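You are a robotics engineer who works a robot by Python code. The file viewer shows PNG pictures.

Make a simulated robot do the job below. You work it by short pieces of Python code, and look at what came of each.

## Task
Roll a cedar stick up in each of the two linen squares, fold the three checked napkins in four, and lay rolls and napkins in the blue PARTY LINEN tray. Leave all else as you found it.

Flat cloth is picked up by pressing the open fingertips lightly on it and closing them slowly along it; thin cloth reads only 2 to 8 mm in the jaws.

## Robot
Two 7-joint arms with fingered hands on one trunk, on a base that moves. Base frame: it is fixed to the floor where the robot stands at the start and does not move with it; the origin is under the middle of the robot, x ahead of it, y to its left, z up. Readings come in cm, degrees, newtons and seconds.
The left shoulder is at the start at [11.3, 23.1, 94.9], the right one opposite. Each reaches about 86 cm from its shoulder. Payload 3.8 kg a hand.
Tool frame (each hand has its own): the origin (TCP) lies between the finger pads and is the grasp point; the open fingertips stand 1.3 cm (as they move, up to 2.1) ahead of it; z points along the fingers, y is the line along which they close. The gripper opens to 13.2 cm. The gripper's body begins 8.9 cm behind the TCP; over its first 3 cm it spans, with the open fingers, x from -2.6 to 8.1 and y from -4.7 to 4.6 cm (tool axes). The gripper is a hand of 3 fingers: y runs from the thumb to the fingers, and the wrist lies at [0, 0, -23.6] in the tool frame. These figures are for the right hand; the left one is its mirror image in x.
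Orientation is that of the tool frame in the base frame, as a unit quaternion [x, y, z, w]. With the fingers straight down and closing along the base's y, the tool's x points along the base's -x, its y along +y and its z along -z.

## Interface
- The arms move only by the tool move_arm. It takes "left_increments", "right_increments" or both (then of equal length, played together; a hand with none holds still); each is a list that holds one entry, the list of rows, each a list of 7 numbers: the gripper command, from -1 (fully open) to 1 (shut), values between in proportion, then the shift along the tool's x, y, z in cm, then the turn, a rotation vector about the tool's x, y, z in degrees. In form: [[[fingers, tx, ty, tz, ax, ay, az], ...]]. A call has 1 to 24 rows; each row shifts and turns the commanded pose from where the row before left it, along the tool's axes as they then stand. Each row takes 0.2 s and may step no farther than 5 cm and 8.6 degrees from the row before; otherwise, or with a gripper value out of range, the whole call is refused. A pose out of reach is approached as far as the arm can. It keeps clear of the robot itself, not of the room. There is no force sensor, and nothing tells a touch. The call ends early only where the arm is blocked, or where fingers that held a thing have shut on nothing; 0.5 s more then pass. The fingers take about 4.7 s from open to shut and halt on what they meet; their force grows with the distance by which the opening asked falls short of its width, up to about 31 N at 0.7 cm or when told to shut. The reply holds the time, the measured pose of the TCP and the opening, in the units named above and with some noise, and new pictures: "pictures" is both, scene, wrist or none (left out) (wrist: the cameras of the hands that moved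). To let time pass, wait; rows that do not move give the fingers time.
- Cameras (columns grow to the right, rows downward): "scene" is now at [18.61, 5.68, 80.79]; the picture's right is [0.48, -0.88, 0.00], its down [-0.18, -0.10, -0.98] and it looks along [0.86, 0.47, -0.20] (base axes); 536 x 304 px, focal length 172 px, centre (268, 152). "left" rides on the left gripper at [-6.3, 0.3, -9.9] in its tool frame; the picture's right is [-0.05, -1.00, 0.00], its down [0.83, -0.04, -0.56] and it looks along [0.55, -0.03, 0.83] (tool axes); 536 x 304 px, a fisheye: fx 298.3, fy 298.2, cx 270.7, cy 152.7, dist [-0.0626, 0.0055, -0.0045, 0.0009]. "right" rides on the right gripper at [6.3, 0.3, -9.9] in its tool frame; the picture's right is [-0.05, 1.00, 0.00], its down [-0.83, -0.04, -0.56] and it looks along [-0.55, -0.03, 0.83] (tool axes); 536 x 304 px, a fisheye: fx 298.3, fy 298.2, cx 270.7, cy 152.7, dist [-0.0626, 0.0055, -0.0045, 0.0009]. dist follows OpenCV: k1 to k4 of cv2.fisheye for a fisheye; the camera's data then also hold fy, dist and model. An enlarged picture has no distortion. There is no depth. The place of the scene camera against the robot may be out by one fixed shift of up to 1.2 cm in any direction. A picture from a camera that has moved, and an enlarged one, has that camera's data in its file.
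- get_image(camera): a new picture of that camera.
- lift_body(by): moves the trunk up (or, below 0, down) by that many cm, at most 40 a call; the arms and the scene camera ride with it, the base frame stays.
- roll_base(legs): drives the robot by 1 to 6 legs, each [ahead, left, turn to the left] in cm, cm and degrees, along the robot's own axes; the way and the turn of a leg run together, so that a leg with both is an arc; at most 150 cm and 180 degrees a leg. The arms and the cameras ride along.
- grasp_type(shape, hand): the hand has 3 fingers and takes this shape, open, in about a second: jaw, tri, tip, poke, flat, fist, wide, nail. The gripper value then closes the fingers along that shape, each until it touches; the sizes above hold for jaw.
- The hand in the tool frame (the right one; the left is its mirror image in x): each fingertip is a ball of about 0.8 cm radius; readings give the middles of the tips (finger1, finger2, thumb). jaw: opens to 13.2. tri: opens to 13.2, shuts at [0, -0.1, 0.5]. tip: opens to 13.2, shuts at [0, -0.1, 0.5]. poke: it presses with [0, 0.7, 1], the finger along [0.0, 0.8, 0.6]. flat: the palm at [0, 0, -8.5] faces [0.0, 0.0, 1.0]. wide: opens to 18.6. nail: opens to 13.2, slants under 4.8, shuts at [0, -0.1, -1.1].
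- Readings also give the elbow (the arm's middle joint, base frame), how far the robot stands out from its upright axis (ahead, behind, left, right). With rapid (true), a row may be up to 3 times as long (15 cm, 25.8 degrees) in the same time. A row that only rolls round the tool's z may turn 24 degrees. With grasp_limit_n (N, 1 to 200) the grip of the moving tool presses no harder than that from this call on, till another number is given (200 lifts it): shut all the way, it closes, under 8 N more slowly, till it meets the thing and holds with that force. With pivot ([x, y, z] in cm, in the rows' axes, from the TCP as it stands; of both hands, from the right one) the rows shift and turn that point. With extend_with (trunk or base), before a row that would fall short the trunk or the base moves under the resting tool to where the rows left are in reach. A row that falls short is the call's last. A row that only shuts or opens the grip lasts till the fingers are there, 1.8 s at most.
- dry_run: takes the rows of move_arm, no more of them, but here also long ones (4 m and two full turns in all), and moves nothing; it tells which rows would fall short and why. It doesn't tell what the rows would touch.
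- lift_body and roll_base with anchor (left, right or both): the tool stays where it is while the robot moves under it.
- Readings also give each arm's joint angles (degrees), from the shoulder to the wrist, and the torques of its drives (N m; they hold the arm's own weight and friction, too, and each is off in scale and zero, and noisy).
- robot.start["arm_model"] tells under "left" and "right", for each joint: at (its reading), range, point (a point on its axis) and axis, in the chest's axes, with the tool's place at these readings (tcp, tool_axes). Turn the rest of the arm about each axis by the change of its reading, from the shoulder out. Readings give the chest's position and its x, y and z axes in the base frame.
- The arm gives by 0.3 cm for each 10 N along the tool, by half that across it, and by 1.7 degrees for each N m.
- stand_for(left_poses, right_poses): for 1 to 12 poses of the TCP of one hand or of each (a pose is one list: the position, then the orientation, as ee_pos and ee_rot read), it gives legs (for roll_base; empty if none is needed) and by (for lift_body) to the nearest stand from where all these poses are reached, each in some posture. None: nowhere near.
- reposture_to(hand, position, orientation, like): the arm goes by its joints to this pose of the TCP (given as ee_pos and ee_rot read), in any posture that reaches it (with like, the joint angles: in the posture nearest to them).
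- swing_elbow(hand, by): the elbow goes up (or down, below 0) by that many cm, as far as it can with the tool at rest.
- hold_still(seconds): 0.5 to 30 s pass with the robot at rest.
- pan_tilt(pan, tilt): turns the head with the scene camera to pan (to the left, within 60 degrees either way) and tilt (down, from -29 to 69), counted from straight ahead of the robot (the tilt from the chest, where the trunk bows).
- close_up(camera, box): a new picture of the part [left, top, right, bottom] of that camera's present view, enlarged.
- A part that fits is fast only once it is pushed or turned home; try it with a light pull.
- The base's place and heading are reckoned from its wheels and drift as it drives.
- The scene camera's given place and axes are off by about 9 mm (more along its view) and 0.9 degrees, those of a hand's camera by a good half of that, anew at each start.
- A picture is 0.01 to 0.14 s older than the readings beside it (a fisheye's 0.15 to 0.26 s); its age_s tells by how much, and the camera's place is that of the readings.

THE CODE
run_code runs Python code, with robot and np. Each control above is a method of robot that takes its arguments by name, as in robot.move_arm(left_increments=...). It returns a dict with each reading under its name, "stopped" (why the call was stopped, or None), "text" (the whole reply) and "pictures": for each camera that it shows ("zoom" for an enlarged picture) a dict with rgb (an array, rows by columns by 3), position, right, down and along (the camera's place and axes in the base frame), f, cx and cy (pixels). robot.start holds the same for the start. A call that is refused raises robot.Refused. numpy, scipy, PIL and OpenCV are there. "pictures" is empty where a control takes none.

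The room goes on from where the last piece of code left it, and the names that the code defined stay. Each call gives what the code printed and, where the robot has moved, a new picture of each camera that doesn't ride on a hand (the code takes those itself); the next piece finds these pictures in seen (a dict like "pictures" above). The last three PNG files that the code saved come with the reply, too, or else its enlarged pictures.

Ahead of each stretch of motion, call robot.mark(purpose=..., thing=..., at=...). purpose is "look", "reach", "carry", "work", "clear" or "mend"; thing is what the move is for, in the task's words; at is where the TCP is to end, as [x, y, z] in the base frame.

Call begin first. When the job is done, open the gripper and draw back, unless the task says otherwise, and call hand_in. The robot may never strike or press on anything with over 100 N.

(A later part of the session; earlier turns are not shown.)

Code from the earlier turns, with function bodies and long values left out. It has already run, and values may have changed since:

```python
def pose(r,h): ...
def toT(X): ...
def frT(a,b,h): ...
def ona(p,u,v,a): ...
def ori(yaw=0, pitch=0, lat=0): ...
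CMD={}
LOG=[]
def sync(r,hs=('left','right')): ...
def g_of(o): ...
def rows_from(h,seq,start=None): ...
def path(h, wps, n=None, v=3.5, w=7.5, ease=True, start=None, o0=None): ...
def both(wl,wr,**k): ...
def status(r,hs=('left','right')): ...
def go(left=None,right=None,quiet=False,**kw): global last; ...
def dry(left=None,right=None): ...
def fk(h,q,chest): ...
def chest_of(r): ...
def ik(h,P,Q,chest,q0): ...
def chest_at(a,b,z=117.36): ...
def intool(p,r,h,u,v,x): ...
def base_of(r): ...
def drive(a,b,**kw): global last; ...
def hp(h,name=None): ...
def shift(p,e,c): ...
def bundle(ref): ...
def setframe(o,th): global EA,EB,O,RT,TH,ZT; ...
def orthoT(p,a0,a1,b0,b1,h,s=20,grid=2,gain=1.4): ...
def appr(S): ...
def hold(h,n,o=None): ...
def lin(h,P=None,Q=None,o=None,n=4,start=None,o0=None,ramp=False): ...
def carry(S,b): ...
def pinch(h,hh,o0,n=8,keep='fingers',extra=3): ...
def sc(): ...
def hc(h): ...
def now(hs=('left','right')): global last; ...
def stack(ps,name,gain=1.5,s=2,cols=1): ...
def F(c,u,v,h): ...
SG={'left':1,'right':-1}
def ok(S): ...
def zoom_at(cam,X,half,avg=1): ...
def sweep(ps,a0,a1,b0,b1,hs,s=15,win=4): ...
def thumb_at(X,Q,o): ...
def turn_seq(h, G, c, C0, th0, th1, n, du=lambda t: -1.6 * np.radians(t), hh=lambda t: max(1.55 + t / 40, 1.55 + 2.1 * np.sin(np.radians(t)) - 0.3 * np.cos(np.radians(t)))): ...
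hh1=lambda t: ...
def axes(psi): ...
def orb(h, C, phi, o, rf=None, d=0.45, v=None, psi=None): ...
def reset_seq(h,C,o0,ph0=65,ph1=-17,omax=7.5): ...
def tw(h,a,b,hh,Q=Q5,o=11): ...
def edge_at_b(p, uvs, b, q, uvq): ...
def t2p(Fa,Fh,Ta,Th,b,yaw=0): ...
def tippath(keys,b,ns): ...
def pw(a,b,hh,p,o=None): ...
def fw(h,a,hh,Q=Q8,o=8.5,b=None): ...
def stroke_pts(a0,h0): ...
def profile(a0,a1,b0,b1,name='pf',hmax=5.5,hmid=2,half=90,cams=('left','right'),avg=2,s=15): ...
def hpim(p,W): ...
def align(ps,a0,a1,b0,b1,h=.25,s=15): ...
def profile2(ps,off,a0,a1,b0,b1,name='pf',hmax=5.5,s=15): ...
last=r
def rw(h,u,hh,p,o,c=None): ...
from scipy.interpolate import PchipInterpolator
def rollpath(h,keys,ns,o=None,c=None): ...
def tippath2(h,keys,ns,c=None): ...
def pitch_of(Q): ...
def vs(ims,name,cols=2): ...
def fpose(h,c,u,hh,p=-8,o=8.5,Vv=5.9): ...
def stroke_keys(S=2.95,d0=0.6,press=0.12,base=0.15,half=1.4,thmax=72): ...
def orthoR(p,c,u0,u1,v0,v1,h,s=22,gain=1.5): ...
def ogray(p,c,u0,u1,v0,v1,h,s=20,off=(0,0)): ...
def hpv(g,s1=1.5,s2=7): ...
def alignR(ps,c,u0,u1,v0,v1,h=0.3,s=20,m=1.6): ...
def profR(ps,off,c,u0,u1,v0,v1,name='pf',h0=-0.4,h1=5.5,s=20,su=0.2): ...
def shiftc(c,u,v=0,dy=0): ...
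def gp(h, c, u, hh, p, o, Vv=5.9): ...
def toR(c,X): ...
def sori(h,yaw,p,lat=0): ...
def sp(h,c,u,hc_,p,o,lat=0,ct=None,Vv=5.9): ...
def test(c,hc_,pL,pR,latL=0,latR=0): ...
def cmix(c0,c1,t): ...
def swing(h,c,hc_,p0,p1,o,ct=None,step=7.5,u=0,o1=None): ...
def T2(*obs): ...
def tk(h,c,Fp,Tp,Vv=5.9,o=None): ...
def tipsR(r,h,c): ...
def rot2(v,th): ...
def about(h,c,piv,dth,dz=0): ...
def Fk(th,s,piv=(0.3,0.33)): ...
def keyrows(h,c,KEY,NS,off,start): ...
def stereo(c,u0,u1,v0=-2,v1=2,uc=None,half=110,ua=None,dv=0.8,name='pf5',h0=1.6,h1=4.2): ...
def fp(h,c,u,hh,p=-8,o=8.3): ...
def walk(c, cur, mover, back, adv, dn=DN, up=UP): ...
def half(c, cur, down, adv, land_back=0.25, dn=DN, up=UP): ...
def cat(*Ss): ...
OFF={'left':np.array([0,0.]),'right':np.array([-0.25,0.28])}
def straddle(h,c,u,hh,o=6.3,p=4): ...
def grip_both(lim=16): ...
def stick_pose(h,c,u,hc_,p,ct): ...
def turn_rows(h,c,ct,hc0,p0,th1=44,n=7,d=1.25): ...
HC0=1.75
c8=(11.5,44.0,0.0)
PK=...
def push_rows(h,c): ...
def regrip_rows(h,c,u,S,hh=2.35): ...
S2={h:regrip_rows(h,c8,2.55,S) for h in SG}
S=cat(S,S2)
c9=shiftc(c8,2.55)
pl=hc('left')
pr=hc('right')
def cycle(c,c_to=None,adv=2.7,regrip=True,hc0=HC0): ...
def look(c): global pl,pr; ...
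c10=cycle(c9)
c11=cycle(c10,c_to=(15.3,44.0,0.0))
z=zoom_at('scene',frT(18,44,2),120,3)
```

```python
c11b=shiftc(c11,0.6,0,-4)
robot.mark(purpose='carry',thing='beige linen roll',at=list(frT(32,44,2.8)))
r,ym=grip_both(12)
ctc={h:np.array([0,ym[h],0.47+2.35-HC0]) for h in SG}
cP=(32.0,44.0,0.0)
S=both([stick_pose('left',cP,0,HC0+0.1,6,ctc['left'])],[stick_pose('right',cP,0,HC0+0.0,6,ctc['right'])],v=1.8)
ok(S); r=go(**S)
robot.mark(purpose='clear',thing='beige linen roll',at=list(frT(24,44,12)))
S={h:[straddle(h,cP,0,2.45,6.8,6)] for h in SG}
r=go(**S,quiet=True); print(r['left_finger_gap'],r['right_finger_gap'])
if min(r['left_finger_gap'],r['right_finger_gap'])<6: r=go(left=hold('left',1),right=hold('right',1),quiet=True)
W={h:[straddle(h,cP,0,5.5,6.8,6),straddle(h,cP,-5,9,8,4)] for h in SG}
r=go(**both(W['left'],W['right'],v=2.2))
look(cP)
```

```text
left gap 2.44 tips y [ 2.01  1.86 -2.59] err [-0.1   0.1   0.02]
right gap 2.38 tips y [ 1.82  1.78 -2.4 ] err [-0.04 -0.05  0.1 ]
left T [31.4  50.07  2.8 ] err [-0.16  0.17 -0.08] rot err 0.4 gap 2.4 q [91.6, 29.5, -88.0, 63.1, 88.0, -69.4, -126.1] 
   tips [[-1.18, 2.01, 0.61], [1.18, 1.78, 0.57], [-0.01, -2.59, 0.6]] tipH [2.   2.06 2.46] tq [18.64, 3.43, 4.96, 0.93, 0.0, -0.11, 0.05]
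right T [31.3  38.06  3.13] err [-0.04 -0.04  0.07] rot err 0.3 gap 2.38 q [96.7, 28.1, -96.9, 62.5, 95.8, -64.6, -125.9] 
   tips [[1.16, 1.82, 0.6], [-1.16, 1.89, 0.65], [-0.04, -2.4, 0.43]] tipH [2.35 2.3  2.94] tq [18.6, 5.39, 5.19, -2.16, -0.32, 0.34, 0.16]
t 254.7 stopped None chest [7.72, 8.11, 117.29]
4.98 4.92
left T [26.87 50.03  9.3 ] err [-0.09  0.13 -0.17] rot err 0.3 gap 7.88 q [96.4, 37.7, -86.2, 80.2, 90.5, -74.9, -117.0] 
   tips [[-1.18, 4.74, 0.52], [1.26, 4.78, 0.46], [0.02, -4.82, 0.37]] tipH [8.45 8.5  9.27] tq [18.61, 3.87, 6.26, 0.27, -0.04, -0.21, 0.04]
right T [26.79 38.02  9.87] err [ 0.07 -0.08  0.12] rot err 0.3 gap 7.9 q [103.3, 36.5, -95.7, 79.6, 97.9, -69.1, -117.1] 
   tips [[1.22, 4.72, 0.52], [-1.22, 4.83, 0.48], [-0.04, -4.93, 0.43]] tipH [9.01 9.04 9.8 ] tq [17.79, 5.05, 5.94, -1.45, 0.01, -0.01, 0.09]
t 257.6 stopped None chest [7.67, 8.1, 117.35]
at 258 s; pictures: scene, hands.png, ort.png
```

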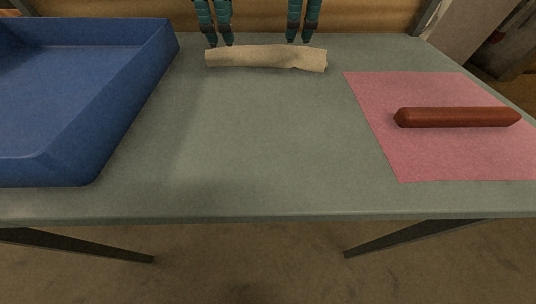

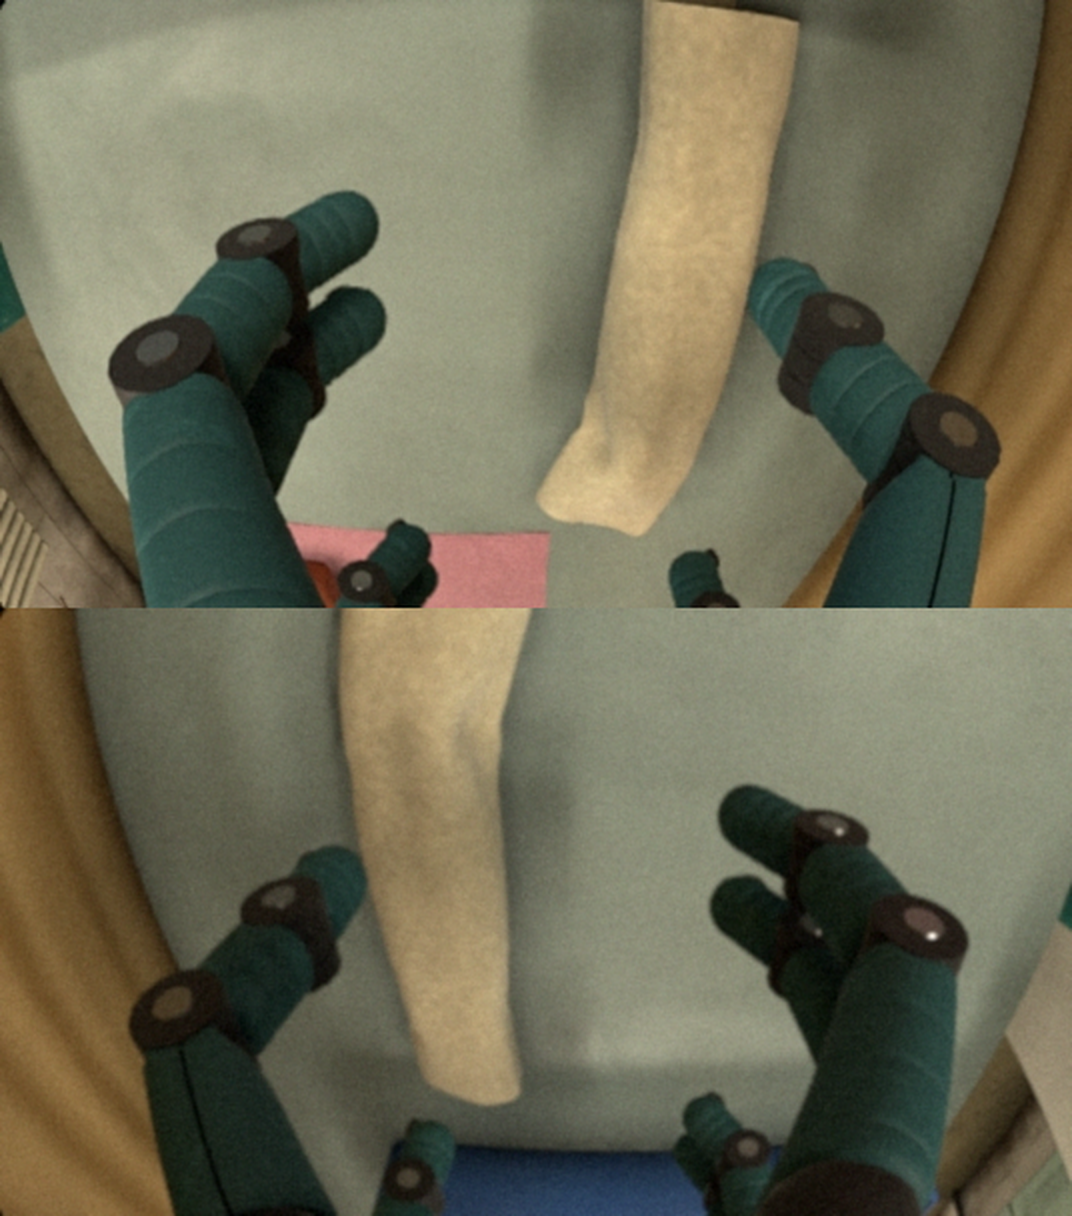

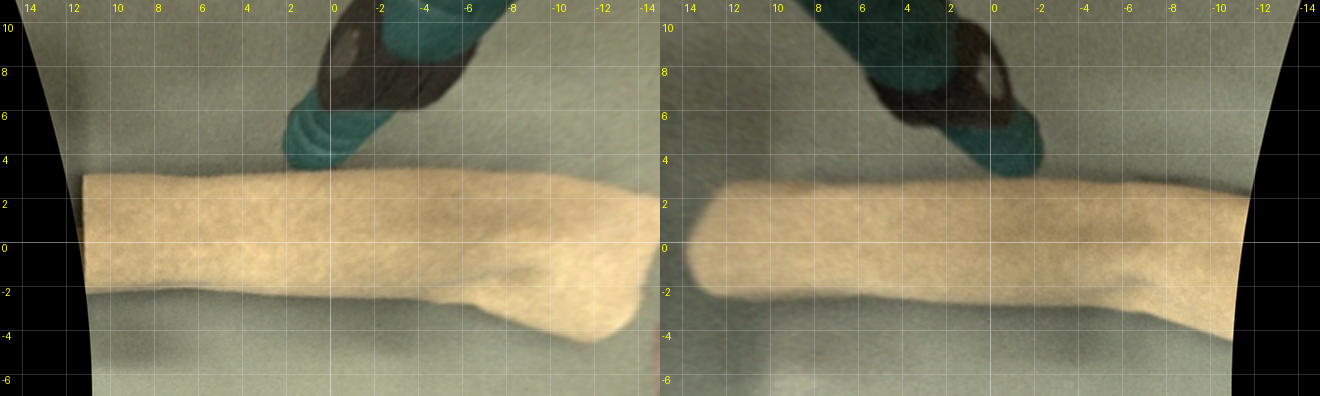

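```python
robot.mark(purpose='reach',thing='pink linen square',at=list(frT(1.5,15,3)))
drive(-37.5,15.0)
s5=sc(); pl=hc('left'); pr=hc('right')
ims=[orthoT(p,-3,33,-3,33,0.15,s=14) for p in (s5,pl,pr)]
vs(ims,'ort',cols=3)
stack([pl,pr],'hands',gain=1.3,s=2)
now()
```

```text
base [-37.2   16.01] 5.8 None [61.0, 28.0, 38.0, 36.0]
left T [16.11 22.71  9.34] err [-0.04 -0.06  0.01] rot err 0.0 gap 7.88 q [96.4, 37.8, -86.2, 80.3, 90.5, -75.0, -116.9] 
   tips [[-1.18, 4.74, 0.52], [1.26, 4.78, 0.46], [0.02, -4.82, 0.37]] tipH [8.49 8.55 9.3 ] tq [18.26, 3.66, 6.0, 0.27, -0.15, -0.14, 0.08]
right T [16.07 10.73  9.82] err [-0.02 -0.07  0.  ] rot err 0.0 gap 7.9 q [103.2, 36.5, -95.7, 79.7, 97.9, -69.1, -117.1] 
   tips [[1.22, 4.72, 0.52], [-1.22, 4.83, 0.48], [-0.04, -4.93, 0.43]] tipH [8.96 8.99 9.75] tq [17.52, 4.57, 5.81, -1.79, -0.06, 0.03, 0.04]
t 261.2 stopped None chest [-0.24, -20.38, 117.36]
at 261 s; pictures: scene, ort.png, hands.png
```

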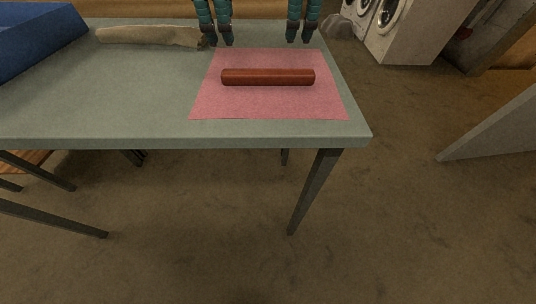

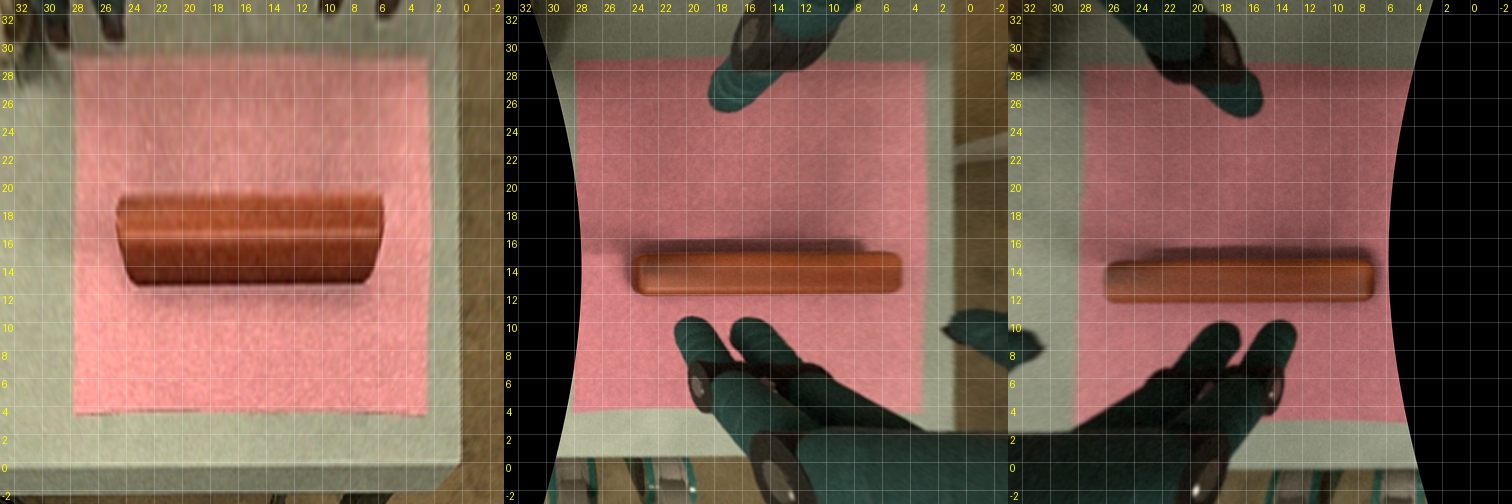

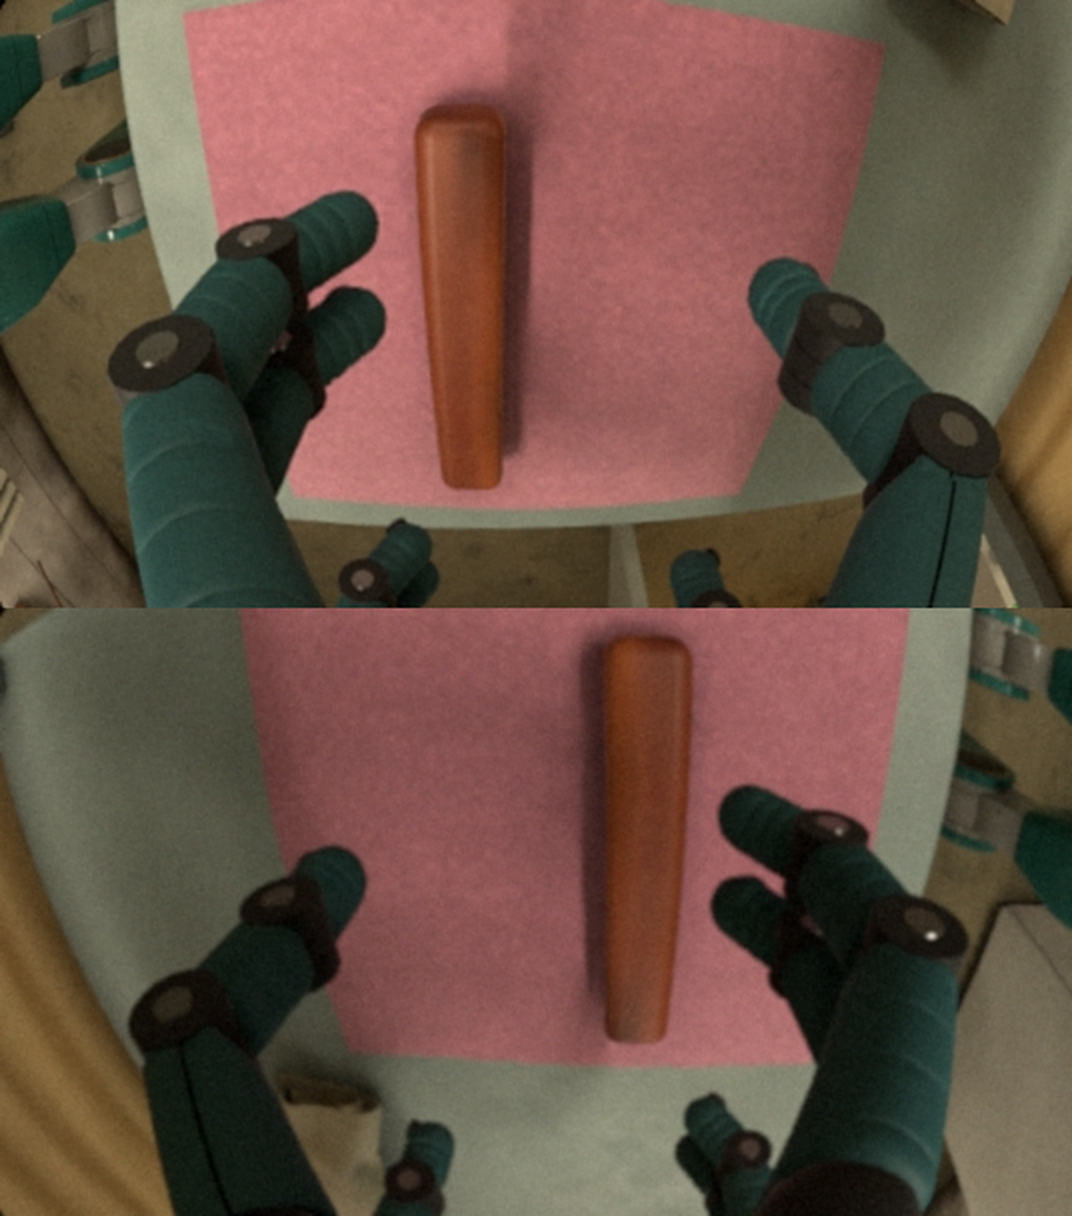

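```python
for n in ['K2','K3','FL','da','TS','TE']: print(n,globals()[n])
c=tw.__code__; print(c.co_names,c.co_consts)
for l in LOG[24:34]:
    s='%.1f '%l['time_s']
    for h in ('left','right'):
        P,Q=pose(l,h); Ft,Tt=tipsR(l,h,(0,44,0))
        s+=' | %s p%.0f g%.1f F%s T%s'%(np.round(toT(P),2),pitch_of(Q),l[h+'_finger_gap'],np.round(Ft,2),np.round(Tt,2))
    print(s)
AMr=robot.start['arm_model']['right']
print([ (j['range']) for j in (AMr['joints'] if isinstance(AMr,dict) and 'joints' in AMr else AMr)] if not isinstance(AMr,dict) or 'joints' in AMr else AMr)
```

```text
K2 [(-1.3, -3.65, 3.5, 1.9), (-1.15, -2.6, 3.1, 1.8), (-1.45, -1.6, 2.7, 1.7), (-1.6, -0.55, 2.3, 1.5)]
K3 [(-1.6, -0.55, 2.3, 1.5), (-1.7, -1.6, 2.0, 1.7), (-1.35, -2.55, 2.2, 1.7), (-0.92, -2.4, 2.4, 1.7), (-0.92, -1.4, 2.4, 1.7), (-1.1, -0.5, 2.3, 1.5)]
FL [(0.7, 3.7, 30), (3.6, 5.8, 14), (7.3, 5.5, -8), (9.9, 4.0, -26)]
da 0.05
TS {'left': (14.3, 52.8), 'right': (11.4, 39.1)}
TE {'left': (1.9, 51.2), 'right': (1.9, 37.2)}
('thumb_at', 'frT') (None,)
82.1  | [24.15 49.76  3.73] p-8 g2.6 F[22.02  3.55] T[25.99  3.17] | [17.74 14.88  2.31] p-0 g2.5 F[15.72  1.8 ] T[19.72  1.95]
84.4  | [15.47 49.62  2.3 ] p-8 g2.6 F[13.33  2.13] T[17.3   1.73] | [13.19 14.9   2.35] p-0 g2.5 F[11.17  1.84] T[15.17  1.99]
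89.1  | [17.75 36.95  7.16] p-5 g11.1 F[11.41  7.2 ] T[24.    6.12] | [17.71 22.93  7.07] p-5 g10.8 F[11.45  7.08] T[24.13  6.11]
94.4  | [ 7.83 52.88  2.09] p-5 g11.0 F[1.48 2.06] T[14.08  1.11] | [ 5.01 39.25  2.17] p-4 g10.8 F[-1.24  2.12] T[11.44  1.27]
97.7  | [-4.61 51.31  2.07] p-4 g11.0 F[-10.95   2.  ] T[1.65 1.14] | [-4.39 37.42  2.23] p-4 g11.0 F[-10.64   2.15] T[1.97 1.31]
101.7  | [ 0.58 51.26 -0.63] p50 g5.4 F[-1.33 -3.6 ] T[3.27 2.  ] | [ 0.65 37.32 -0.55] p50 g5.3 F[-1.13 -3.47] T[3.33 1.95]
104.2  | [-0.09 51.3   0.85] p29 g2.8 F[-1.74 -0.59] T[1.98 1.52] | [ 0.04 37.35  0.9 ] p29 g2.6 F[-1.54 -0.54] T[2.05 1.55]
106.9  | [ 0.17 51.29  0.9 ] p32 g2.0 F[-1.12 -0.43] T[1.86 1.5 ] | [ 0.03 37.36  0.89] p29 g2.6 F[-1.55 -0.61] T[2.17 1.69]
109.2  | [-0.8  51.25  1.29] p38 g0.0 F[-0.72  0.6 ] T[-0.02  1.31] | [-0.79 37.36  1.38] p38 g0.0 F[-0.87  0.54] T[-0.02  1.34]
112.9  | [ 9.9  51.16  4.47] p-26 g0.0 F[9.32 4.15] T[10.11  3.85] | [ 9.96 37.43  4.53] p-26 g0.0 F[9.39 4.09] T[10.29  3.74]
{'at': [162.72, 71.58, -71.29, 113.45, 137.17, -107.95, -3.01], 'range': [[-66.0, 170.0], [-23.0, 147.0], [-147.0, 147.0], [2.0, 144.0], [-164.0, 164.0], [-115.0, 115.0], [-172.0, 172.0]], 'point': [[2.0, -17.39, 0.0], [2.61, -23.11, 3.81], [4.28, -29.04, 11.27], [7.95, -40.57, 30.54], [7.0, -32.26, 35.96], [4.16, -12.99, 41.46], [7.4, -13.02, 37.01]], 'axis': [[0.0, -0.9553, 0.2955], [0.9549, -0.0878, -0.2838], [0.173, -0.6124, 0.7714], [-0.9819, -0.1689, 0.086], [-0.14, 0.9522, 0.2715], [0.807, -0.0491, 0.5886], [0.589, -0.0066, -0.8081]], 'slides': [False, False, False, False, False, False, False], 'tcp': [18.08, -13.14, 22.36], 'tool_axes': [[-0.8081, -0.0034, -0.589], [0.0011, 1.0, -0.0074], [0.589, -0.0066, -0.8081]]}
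at 261 s; pictures: none, as the robot has not moved
```

```python
BP=15.65
TH_={'left':1.05,'right':1.15}; TA={'left':0.1,'right':-0.1}
W={h:[tw(h,13+TA[h],BP+SG[h]*7,6.6),tw(h,8.3+TA[h],BP+SG[h]*7,3.4),tw(h,8.0+TA[h],BP+SG[h]*7,TH_[h])] for h in SG}
S0=both(W['left'],W['right'],v=2.0)
ok(S0); r=go(**S0)
robot.mark(purpose='work',thing='pink linen square',at=list(frT(-4.5,BP,2.1)))
W={h:[tw(h,1.9+TA[h],BP+SG[h]*7,TH_[h])] for h in SG}
S1=both(W['left'],W['right'],v=0.9); ok(S1); r=go(**S1)
s5=sc(); pl=hc('left'); pr=hc('right')
ims=[orthoT(p,-6,14,0,31,0.15,s=18) for p in (pl,pr)]
vs(ims,'ort',cols=2)
stack([pl,pr],'hands',gain=1.3,s=2)
z=zoom_at('scene',frT(0,BP,0),90,3); stack([z],'zs',gain=1.4,s=2)
```

```text
left T [ 1.77 22.53  2.07] err [-0.01 -0.12  0.07] rot err 0.4 gap 10.92 q [88.7, 41.1, -90.2, 103.3, 86.1, -71.4, -99.3] 
   tips [[-1.14, 6.28, 0.51], [1.12, 6.18, 0.51], [0.02, -6.46, 0.43]] tipH [2.07 2.06 1.12] tq [14.86, 2.96, 5.05, 1.33, 0.11, -0.09, 0.1]
right T [1.59 8.61 2.24] err [ 0.01 -0.04  0.14] rot err 0.3 gap 10.96 q [97.0, 42.2, -101.0, 104.8, 91.8, -62.8, -99.5] 
   tips [[1.16, 6.26, 0.5], [-1.17, 6.29, 0.48], [0.01, -6.58, 0.46]] tipH [2.26 2.28 1.24] tq [14.38, 4.05, 4.53, -0.12, 0.1, 0.2, 0.06]
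t 264.1 stopped None chest [-0.32, -20.4, 117.38]
left T [-4.32 22.58  2.08] err [ 0.   -0.07  0.08] rot err 0.4 gap 11.04 q [88.0, 42.3, -91.4, 115.9, 81.0, -72.0, -87.4] 
   tips [[-1.14, 6.28, 0.51], [1.12, 6.18, 0.51], [0.02, -6.46, 0.43]] tipH [2.08 2.07 1.13] tq [13.26, 2.16, 4.36, 1.61, 0.42, -0.26, 0.17]
right T [-4.48  8.57  2.24] err [ 0.04 -0.08  0.14] rot err 0.5 gap 10.96 q [96.9, 43.5, -102.1, 117.6, 84.7, -62.3, -86.4] 
   tips [[1.16, 6.26, 0.5], [-1.17, 6.29, 0.48], [0.06, -6.41, 0.36]] tipH [2.24 2.26 1.37] tq [12.46, 3.38, 4.15, 0.52, 0.32, -0.17, 0.13]
t 266.2 stopped None chest [-0.28, -20.38, 117.37]
at 267 s; pictures: scene, ort.png, hands.png, zs.png
```

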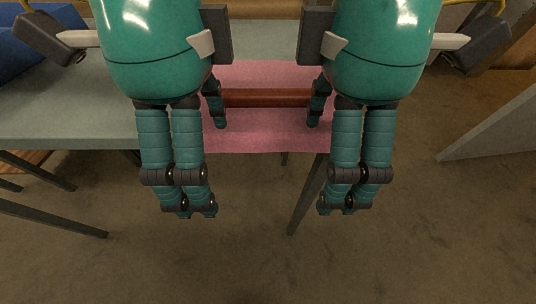

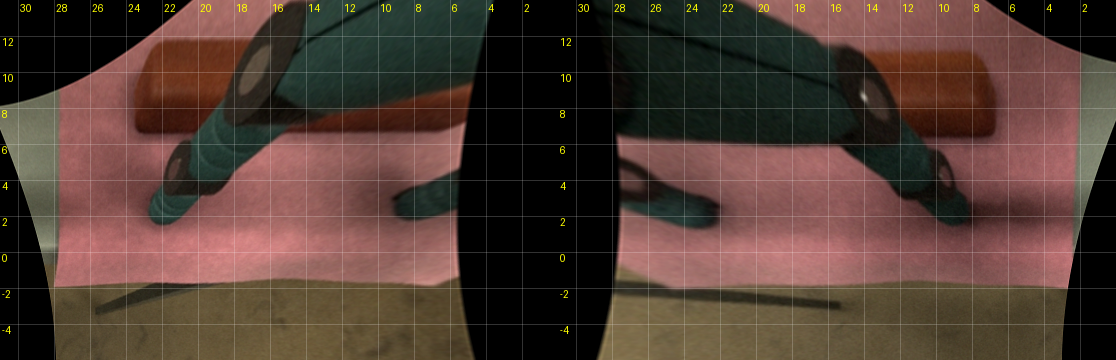

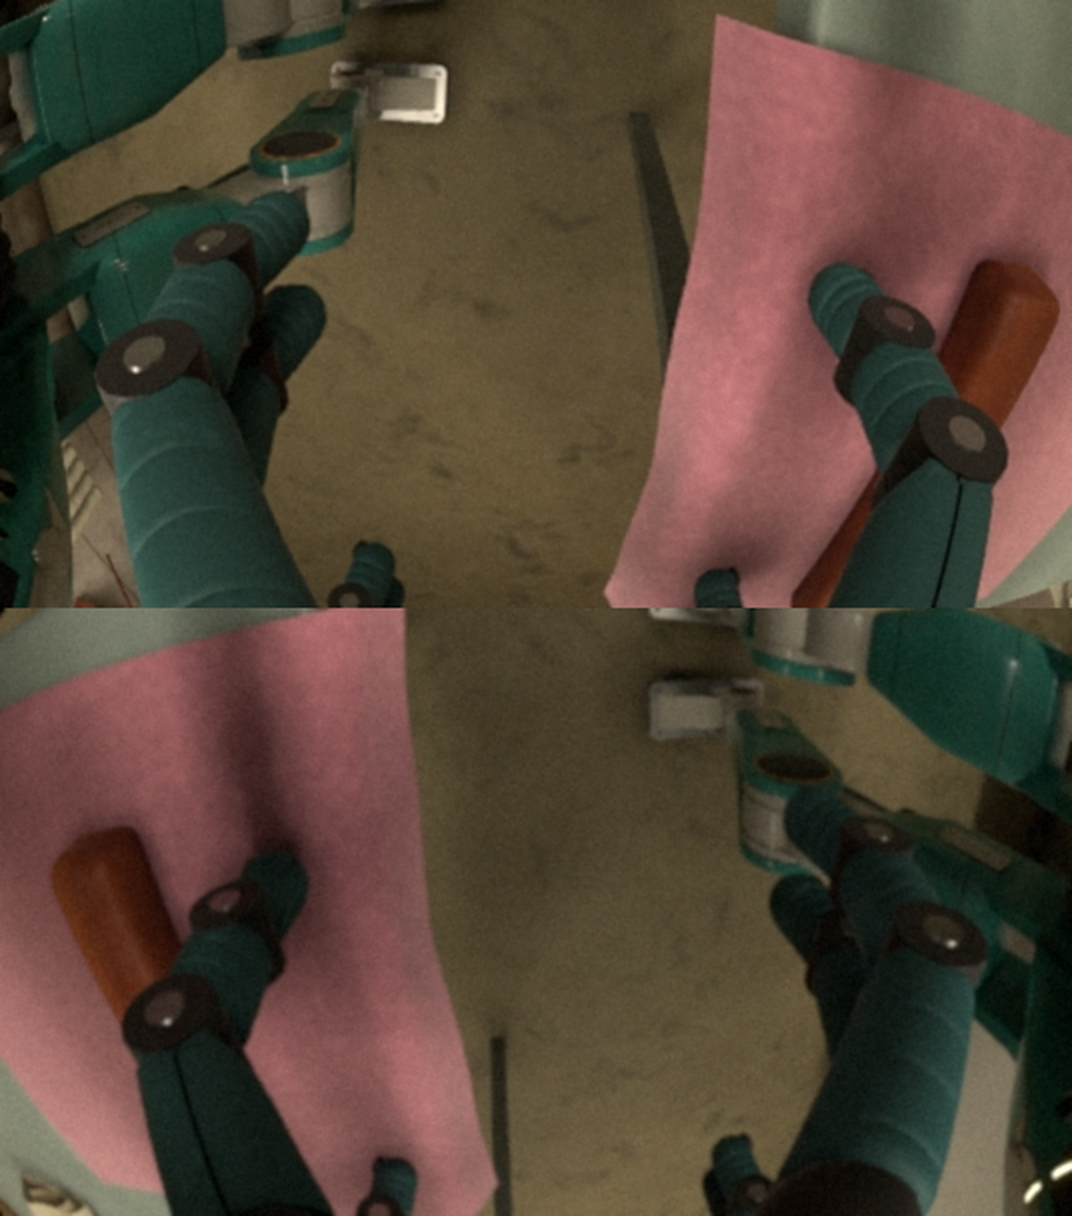

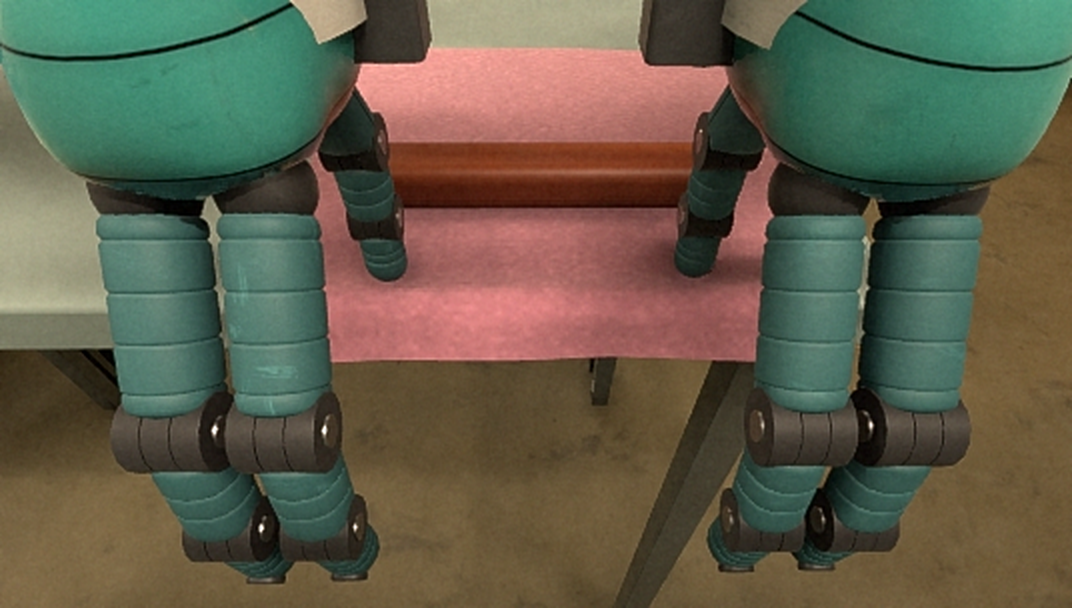

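```python
def edge_rows(h,bc,Vv,K,NS,da=0.0,lead=True):
    c=(0,bc,0); F0,T0=tipsR(last,h,c)
    keys=np.array([list(F0)+list(T0)]+[list(np.array(k)+[TA[h]+da,0,TA[h]+da,0.1 if h=='right' else 0]) for k in K])
    t=np.r_[0,np.cumsum(NS)]; f=PchipInterpolator(t,keys)
    rows=[tk(h,c,f(i)[:2],f(i)[2:],Vv) for i in range(1,t[-1]+1)]
    return rows
KE=[(-9.6,.1,2.2,2),(-6.2,-2.9,3,2.1),(-2.9,-3.7,3.4,2),(-1.3,-3.6,3.4,1.9),(-1.0,-2.6,3.0,1.8),(-1.0,-1.5,2.6,1.7),(-1.1,-0.5,2.3,1.5)]
robot.mark(purpose='reach',thing='pink linen square',at=list(frT(0,BP,0.9)))
S={h:edge_rows(h,BP,7,KE,[2,5,5,3,2,2,2]) for h in SG}
ok(S); r=go(**S)
for h in SG: print(h,tipsR(r,h,(0,BP,0)))
pl=hc('left'); pr=hc('right')
stack([pl,pr],'hands',gain=1.3,s=2)
```

```text
left T [ 0.43 22.62  0.89] err [-0.03 -0.03 -0.02] rot err 0.1 gap 2.46 q [86.7, 37.3, -102.4, 127.2, 34.9, -83.2, -58.9] 
   tips [[-1.21, 1.87, 0.6], [1.17, 2.04, 0.43], [-0.02, -1.97, 0.44]] tipH [-0.58 -0.52  1.51] tq [14.25, 2.59, 5.02, 1.79, -0.45, -0.28, 0.04]
right T [0.18 8.55 1.02] err [-0.08 -0.1   0.07] rot err 0.4 gap 2.52 q [94.9, 36.1, -111.8, 129.0, 35.0, -78.8, -50.3] 
   tips [[1.21, 1.86, 0.48], [-1.19, 2.02, 0.54], [-0.01, -2.01, 0.26]] tipH [-0.36 -0.5   1.85] tq [13.65, 4.04, 4.47, 1.48, -0.39, -0.4, 0.04]
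t 271.2 stopped None chest [-0.23, -20.38, 117.34]
left (array([-0.99, -0.55]), array([2.35, 1.51]))
right (array([-1.21, -0.43]), array([2.03, 1.85]))
at 271 s; pictures: scene, hands.png
```

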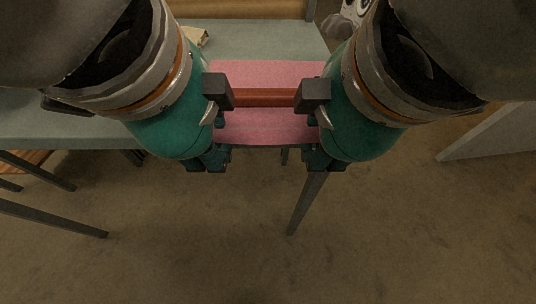

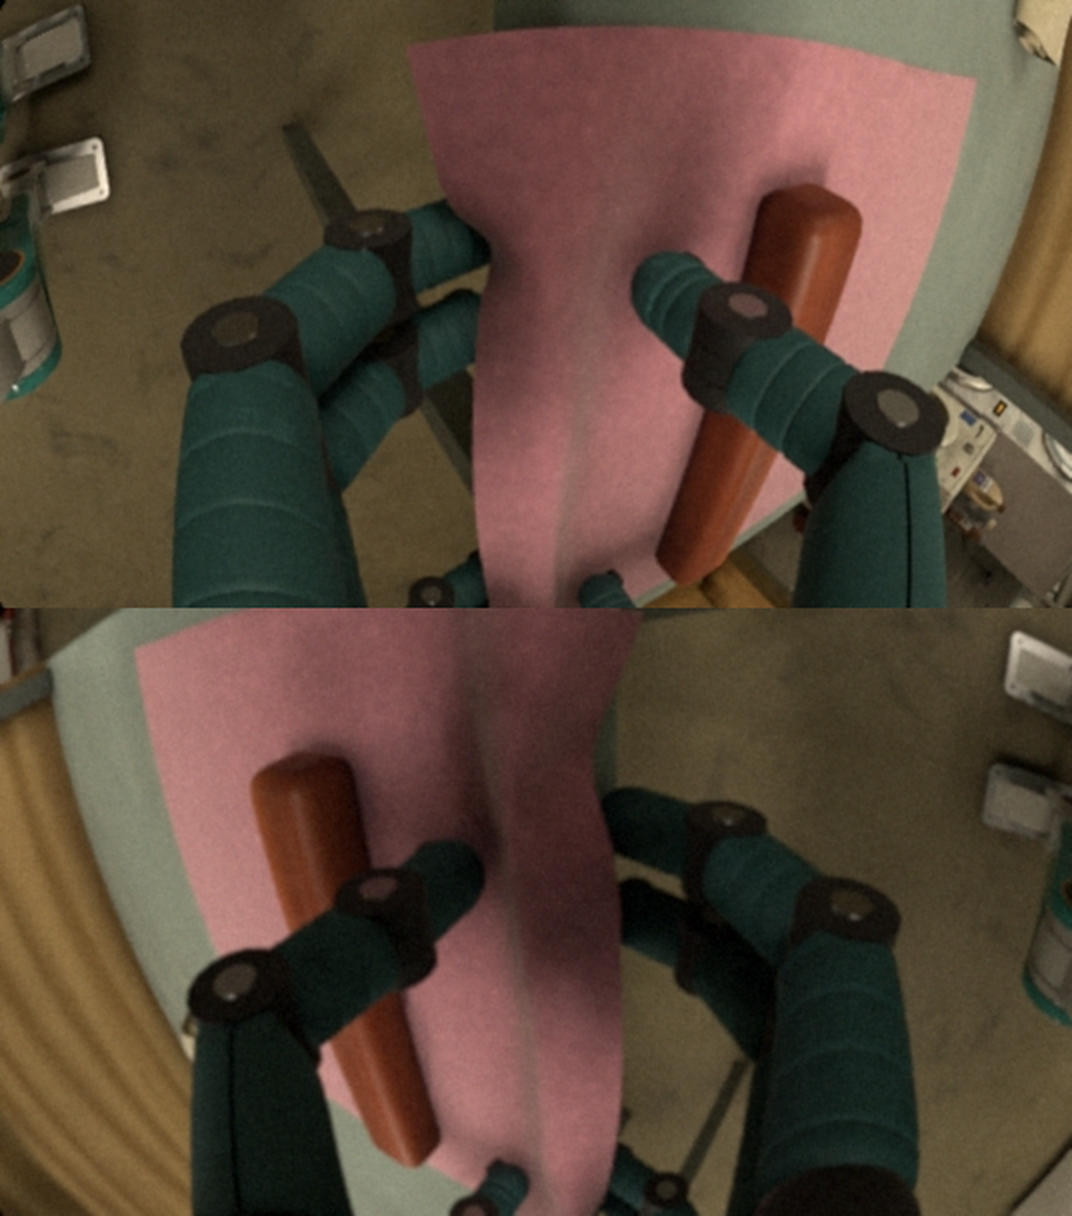

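```python
pz=[zoom_at('left',frT(-1,BP+7,0),45,4),zoom_at('right',frT(-1,BP-7,0),45,4),zoom_at('left',frT(-1,BP-7,0),30,4),zoom_at('right',frT(-1,BP+7,0),30,4)]
stack(pz,'val',gain=2.2,s=1,cols=2)
print(toT(pl['position']),toT(pr['position']))
```

```text
[-5.37 28.91  8.9 ] [-5.62  1.95 10.15]
at 272 s; pictures: val.png
```

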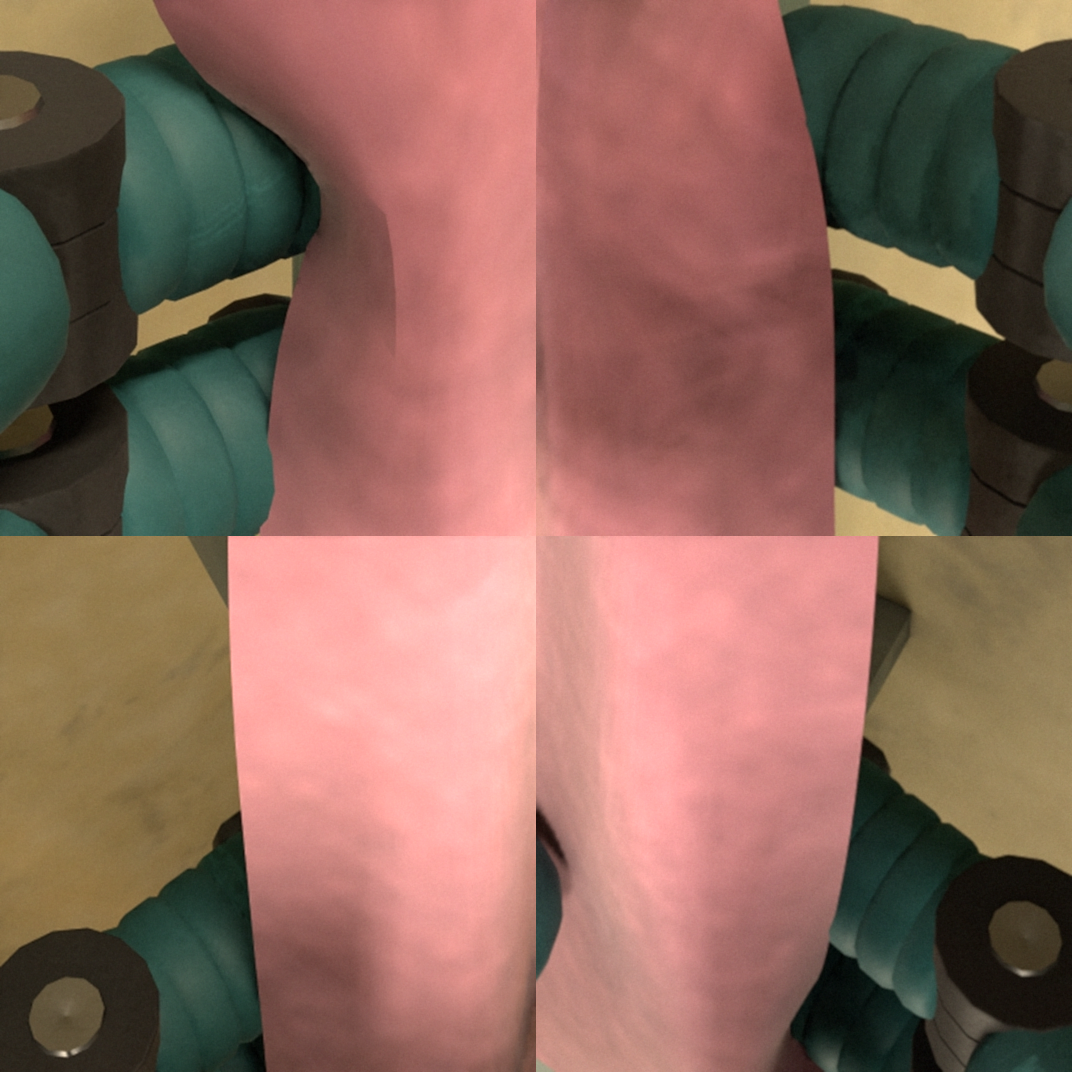

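```python
def close_rows(h,bc,Vv,n=6):
    Q=sori(h,0,38); P=frT(-0.7+TA[h]*0.5,bc+SG[h]*Vv,1.28+(0.1 if h=='right' else 0))
    return lin(h,P,Q,0.0,n=n,ramp=True)+[(P,Q,0.0)]
def pinch_pose(h,a,b,hh,p,o=0.0,yaw=0):
    Q=sori(h,yaw,p); return (frT(a+TA[h],b,hh+(0.1 if h=='right' else 0))-Q.apply([0,0,0.5]),Q,o)
S={h:close_rows(h,BP,7) for h in SG}
r=go(**S,grasp_limit_n=12)
robot.mark(purpose='work',thing='pink linen square',at=list(frT(10.5,BP,3.7)))
W={h:[pinch_pose(h,0.7,BP+SG[h]*7,3.7,30)] for h in SG}
r=go(**both(W['left'],W['right'],v=1.0))
pl=hc('left'); pr=hc('right')
stack([pl,pr],'hands',gain=1.3,s=2)
```

```text
left T [-0.7  22.54  1.25] err [-0.05 -0.11 -0.03] rot err 0.3 gap 0.12 q [85.0, 34.0, -105.7, 130.5, 25.5, -91.8, -53.0] 
   tips [[-1.15, 0.49, 0.49], [1.17, 0.83, 0.49], [0.04, -1.05, 0.36]] tipH [0.56 0.36 1.61] tq [13.24, 2.23, 4.46, 2.06, -0.55, -0.36, 0.06]
right T [-0.77  8.53  1.47] err [-0.02 -0.12  0.09] rot err 0.2 gap 0.0 q [93.2, 33.0, -113.9, 132.0, 27.6, -87.7, -44.8] 
   tips [[1.15, 0.53, 0.58], [-1.11, 0.65, 0.66], [-0.05, -0.72, 0.51]] tipH [0.69 0.55 1.51] tq [12.68, 2.73, 4.13, 1.75, -0.23, -0.33, 0.02]
t 273.6 stopped None chest [-0.23, -20.38, 117.34]
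left T [ 0.51 22.58  4.15] err [-0.04 -0.07  0.02] rot err 0.1 gap 0.0 q [90.6, 39.1, -99.9, 130.2, 40.4, -84.1, -59.7] 
   tips [[-1.15, 0.33, 0.4], [1.15, 0.5, 0.37], [0.03, -0.74, 0.35]] tipH [3.64 3.58 4.22] tq [14.32, 2.54, 4.85, 1.49, -0.3, -0.43, 0.05]
right T [0.32 8.62 4.36] err [-0.03 -0.03  0.13] rot err 0.1 gap 0.0 q [98.8, 39.2, -108.5, 131.8, 41.6, -77.9, -52.9] 
   tips [[1.22, 0.67, 0.66], [-1.26, 0.32, 0.63], [0.01, -0.5, 0.5]] tipH [3.46 3.65 4.18] tq [12.74, 4.0, 4.13, 0.47, -0.19, -0.4, 0.08]
t 275.3 stopped None chest [-0.25, -20.38, 117.37]
at 275 s; pictures: scene, hands.png
```

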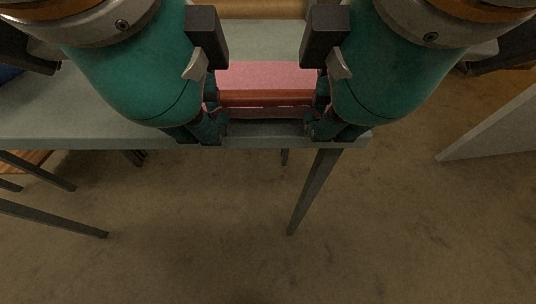

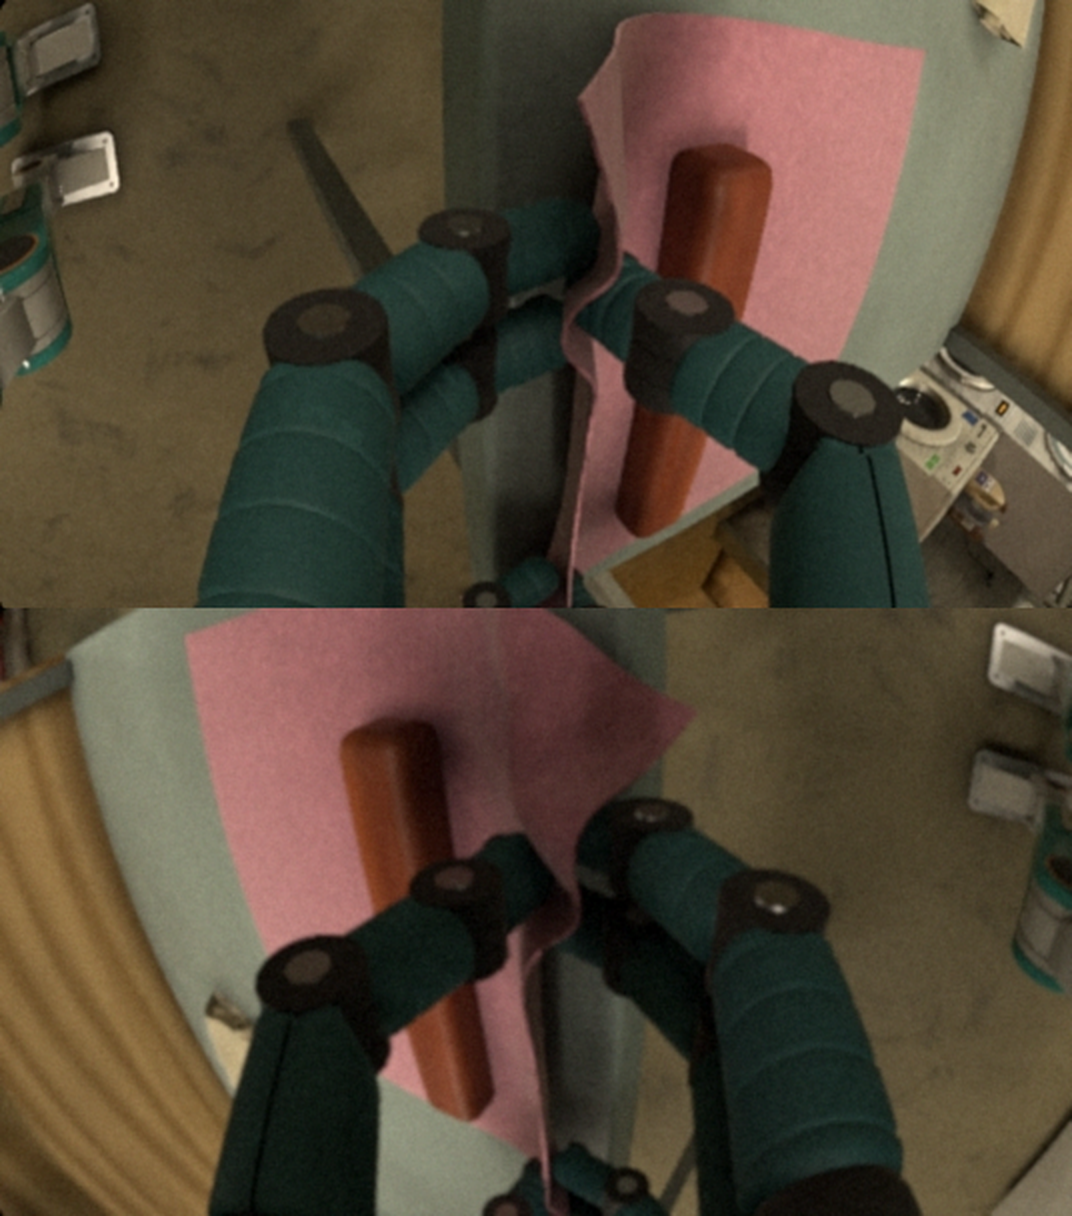

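```python
W={h:[pinch_pose(h,a,BP+SG[h]*7,hh,p) for a,hh,p in [(3.6,5.8,14),(7.3,5.4,-8),(9.8,4.0,-26),(10.5,3.3,-26)]] for h in SG}
S=both(W['left'],W['right'],v=1.3); ok(S); r=go(**S)
for h in SG: print(h,tipsR(r,h,(0,BP,0)))
pl=hc('left'); pr=hc('right')
stack([pl,pr],'hands',gain=1.3,s=2)
z=zoom_at('scene',frT(7,BP,2),80,3); stack([z],'zs',gain=1.4,s=2)
```

```text
left T [10.74 22.54  3.82] err [-0.08 -0.11  0.07] rot err 0.3 gap 0.0 q [89.6, 23.3, -85.1, 49.3, 109.5, -93.0, -138.1] 
   tips [[-1.15, 0.33, 0.4], [1.15, 0.5, 0.37], [0.03, -0.74, 0.35]] tipH [3.6  3.7  3.18] tq [18.36, 3.54, 3.69, 0.37, -0.16, -0.39, 0.15]
right T [10.6   8.61  4.09] err [-0.02 -0.04  0.24] rot err 0.3 gap 0.0 q [93.6, 25.4, -95.2, 51.5, 118.7, -89.0, -139.8] 
   tips [[1.22, 0.6, 0.62], [-1.26, 0.32, 0.63], [0.01, -0.5, 0.5]] tipH [3.8  3.66 3.42] tq [16.88, 4.62, 3.38, -1.54, -0.21, -0.22, 0.1]
t 278.3 stopped None chest [-0.25, -20.39, 117.35]
left (array([10.2 ,  3.65]), array([11.26,  3.18]))
right (array([9.91, 3.73]), array([10.82,  3.42]))
at 278 s; pictures: scene, hands.png, zs.png
```

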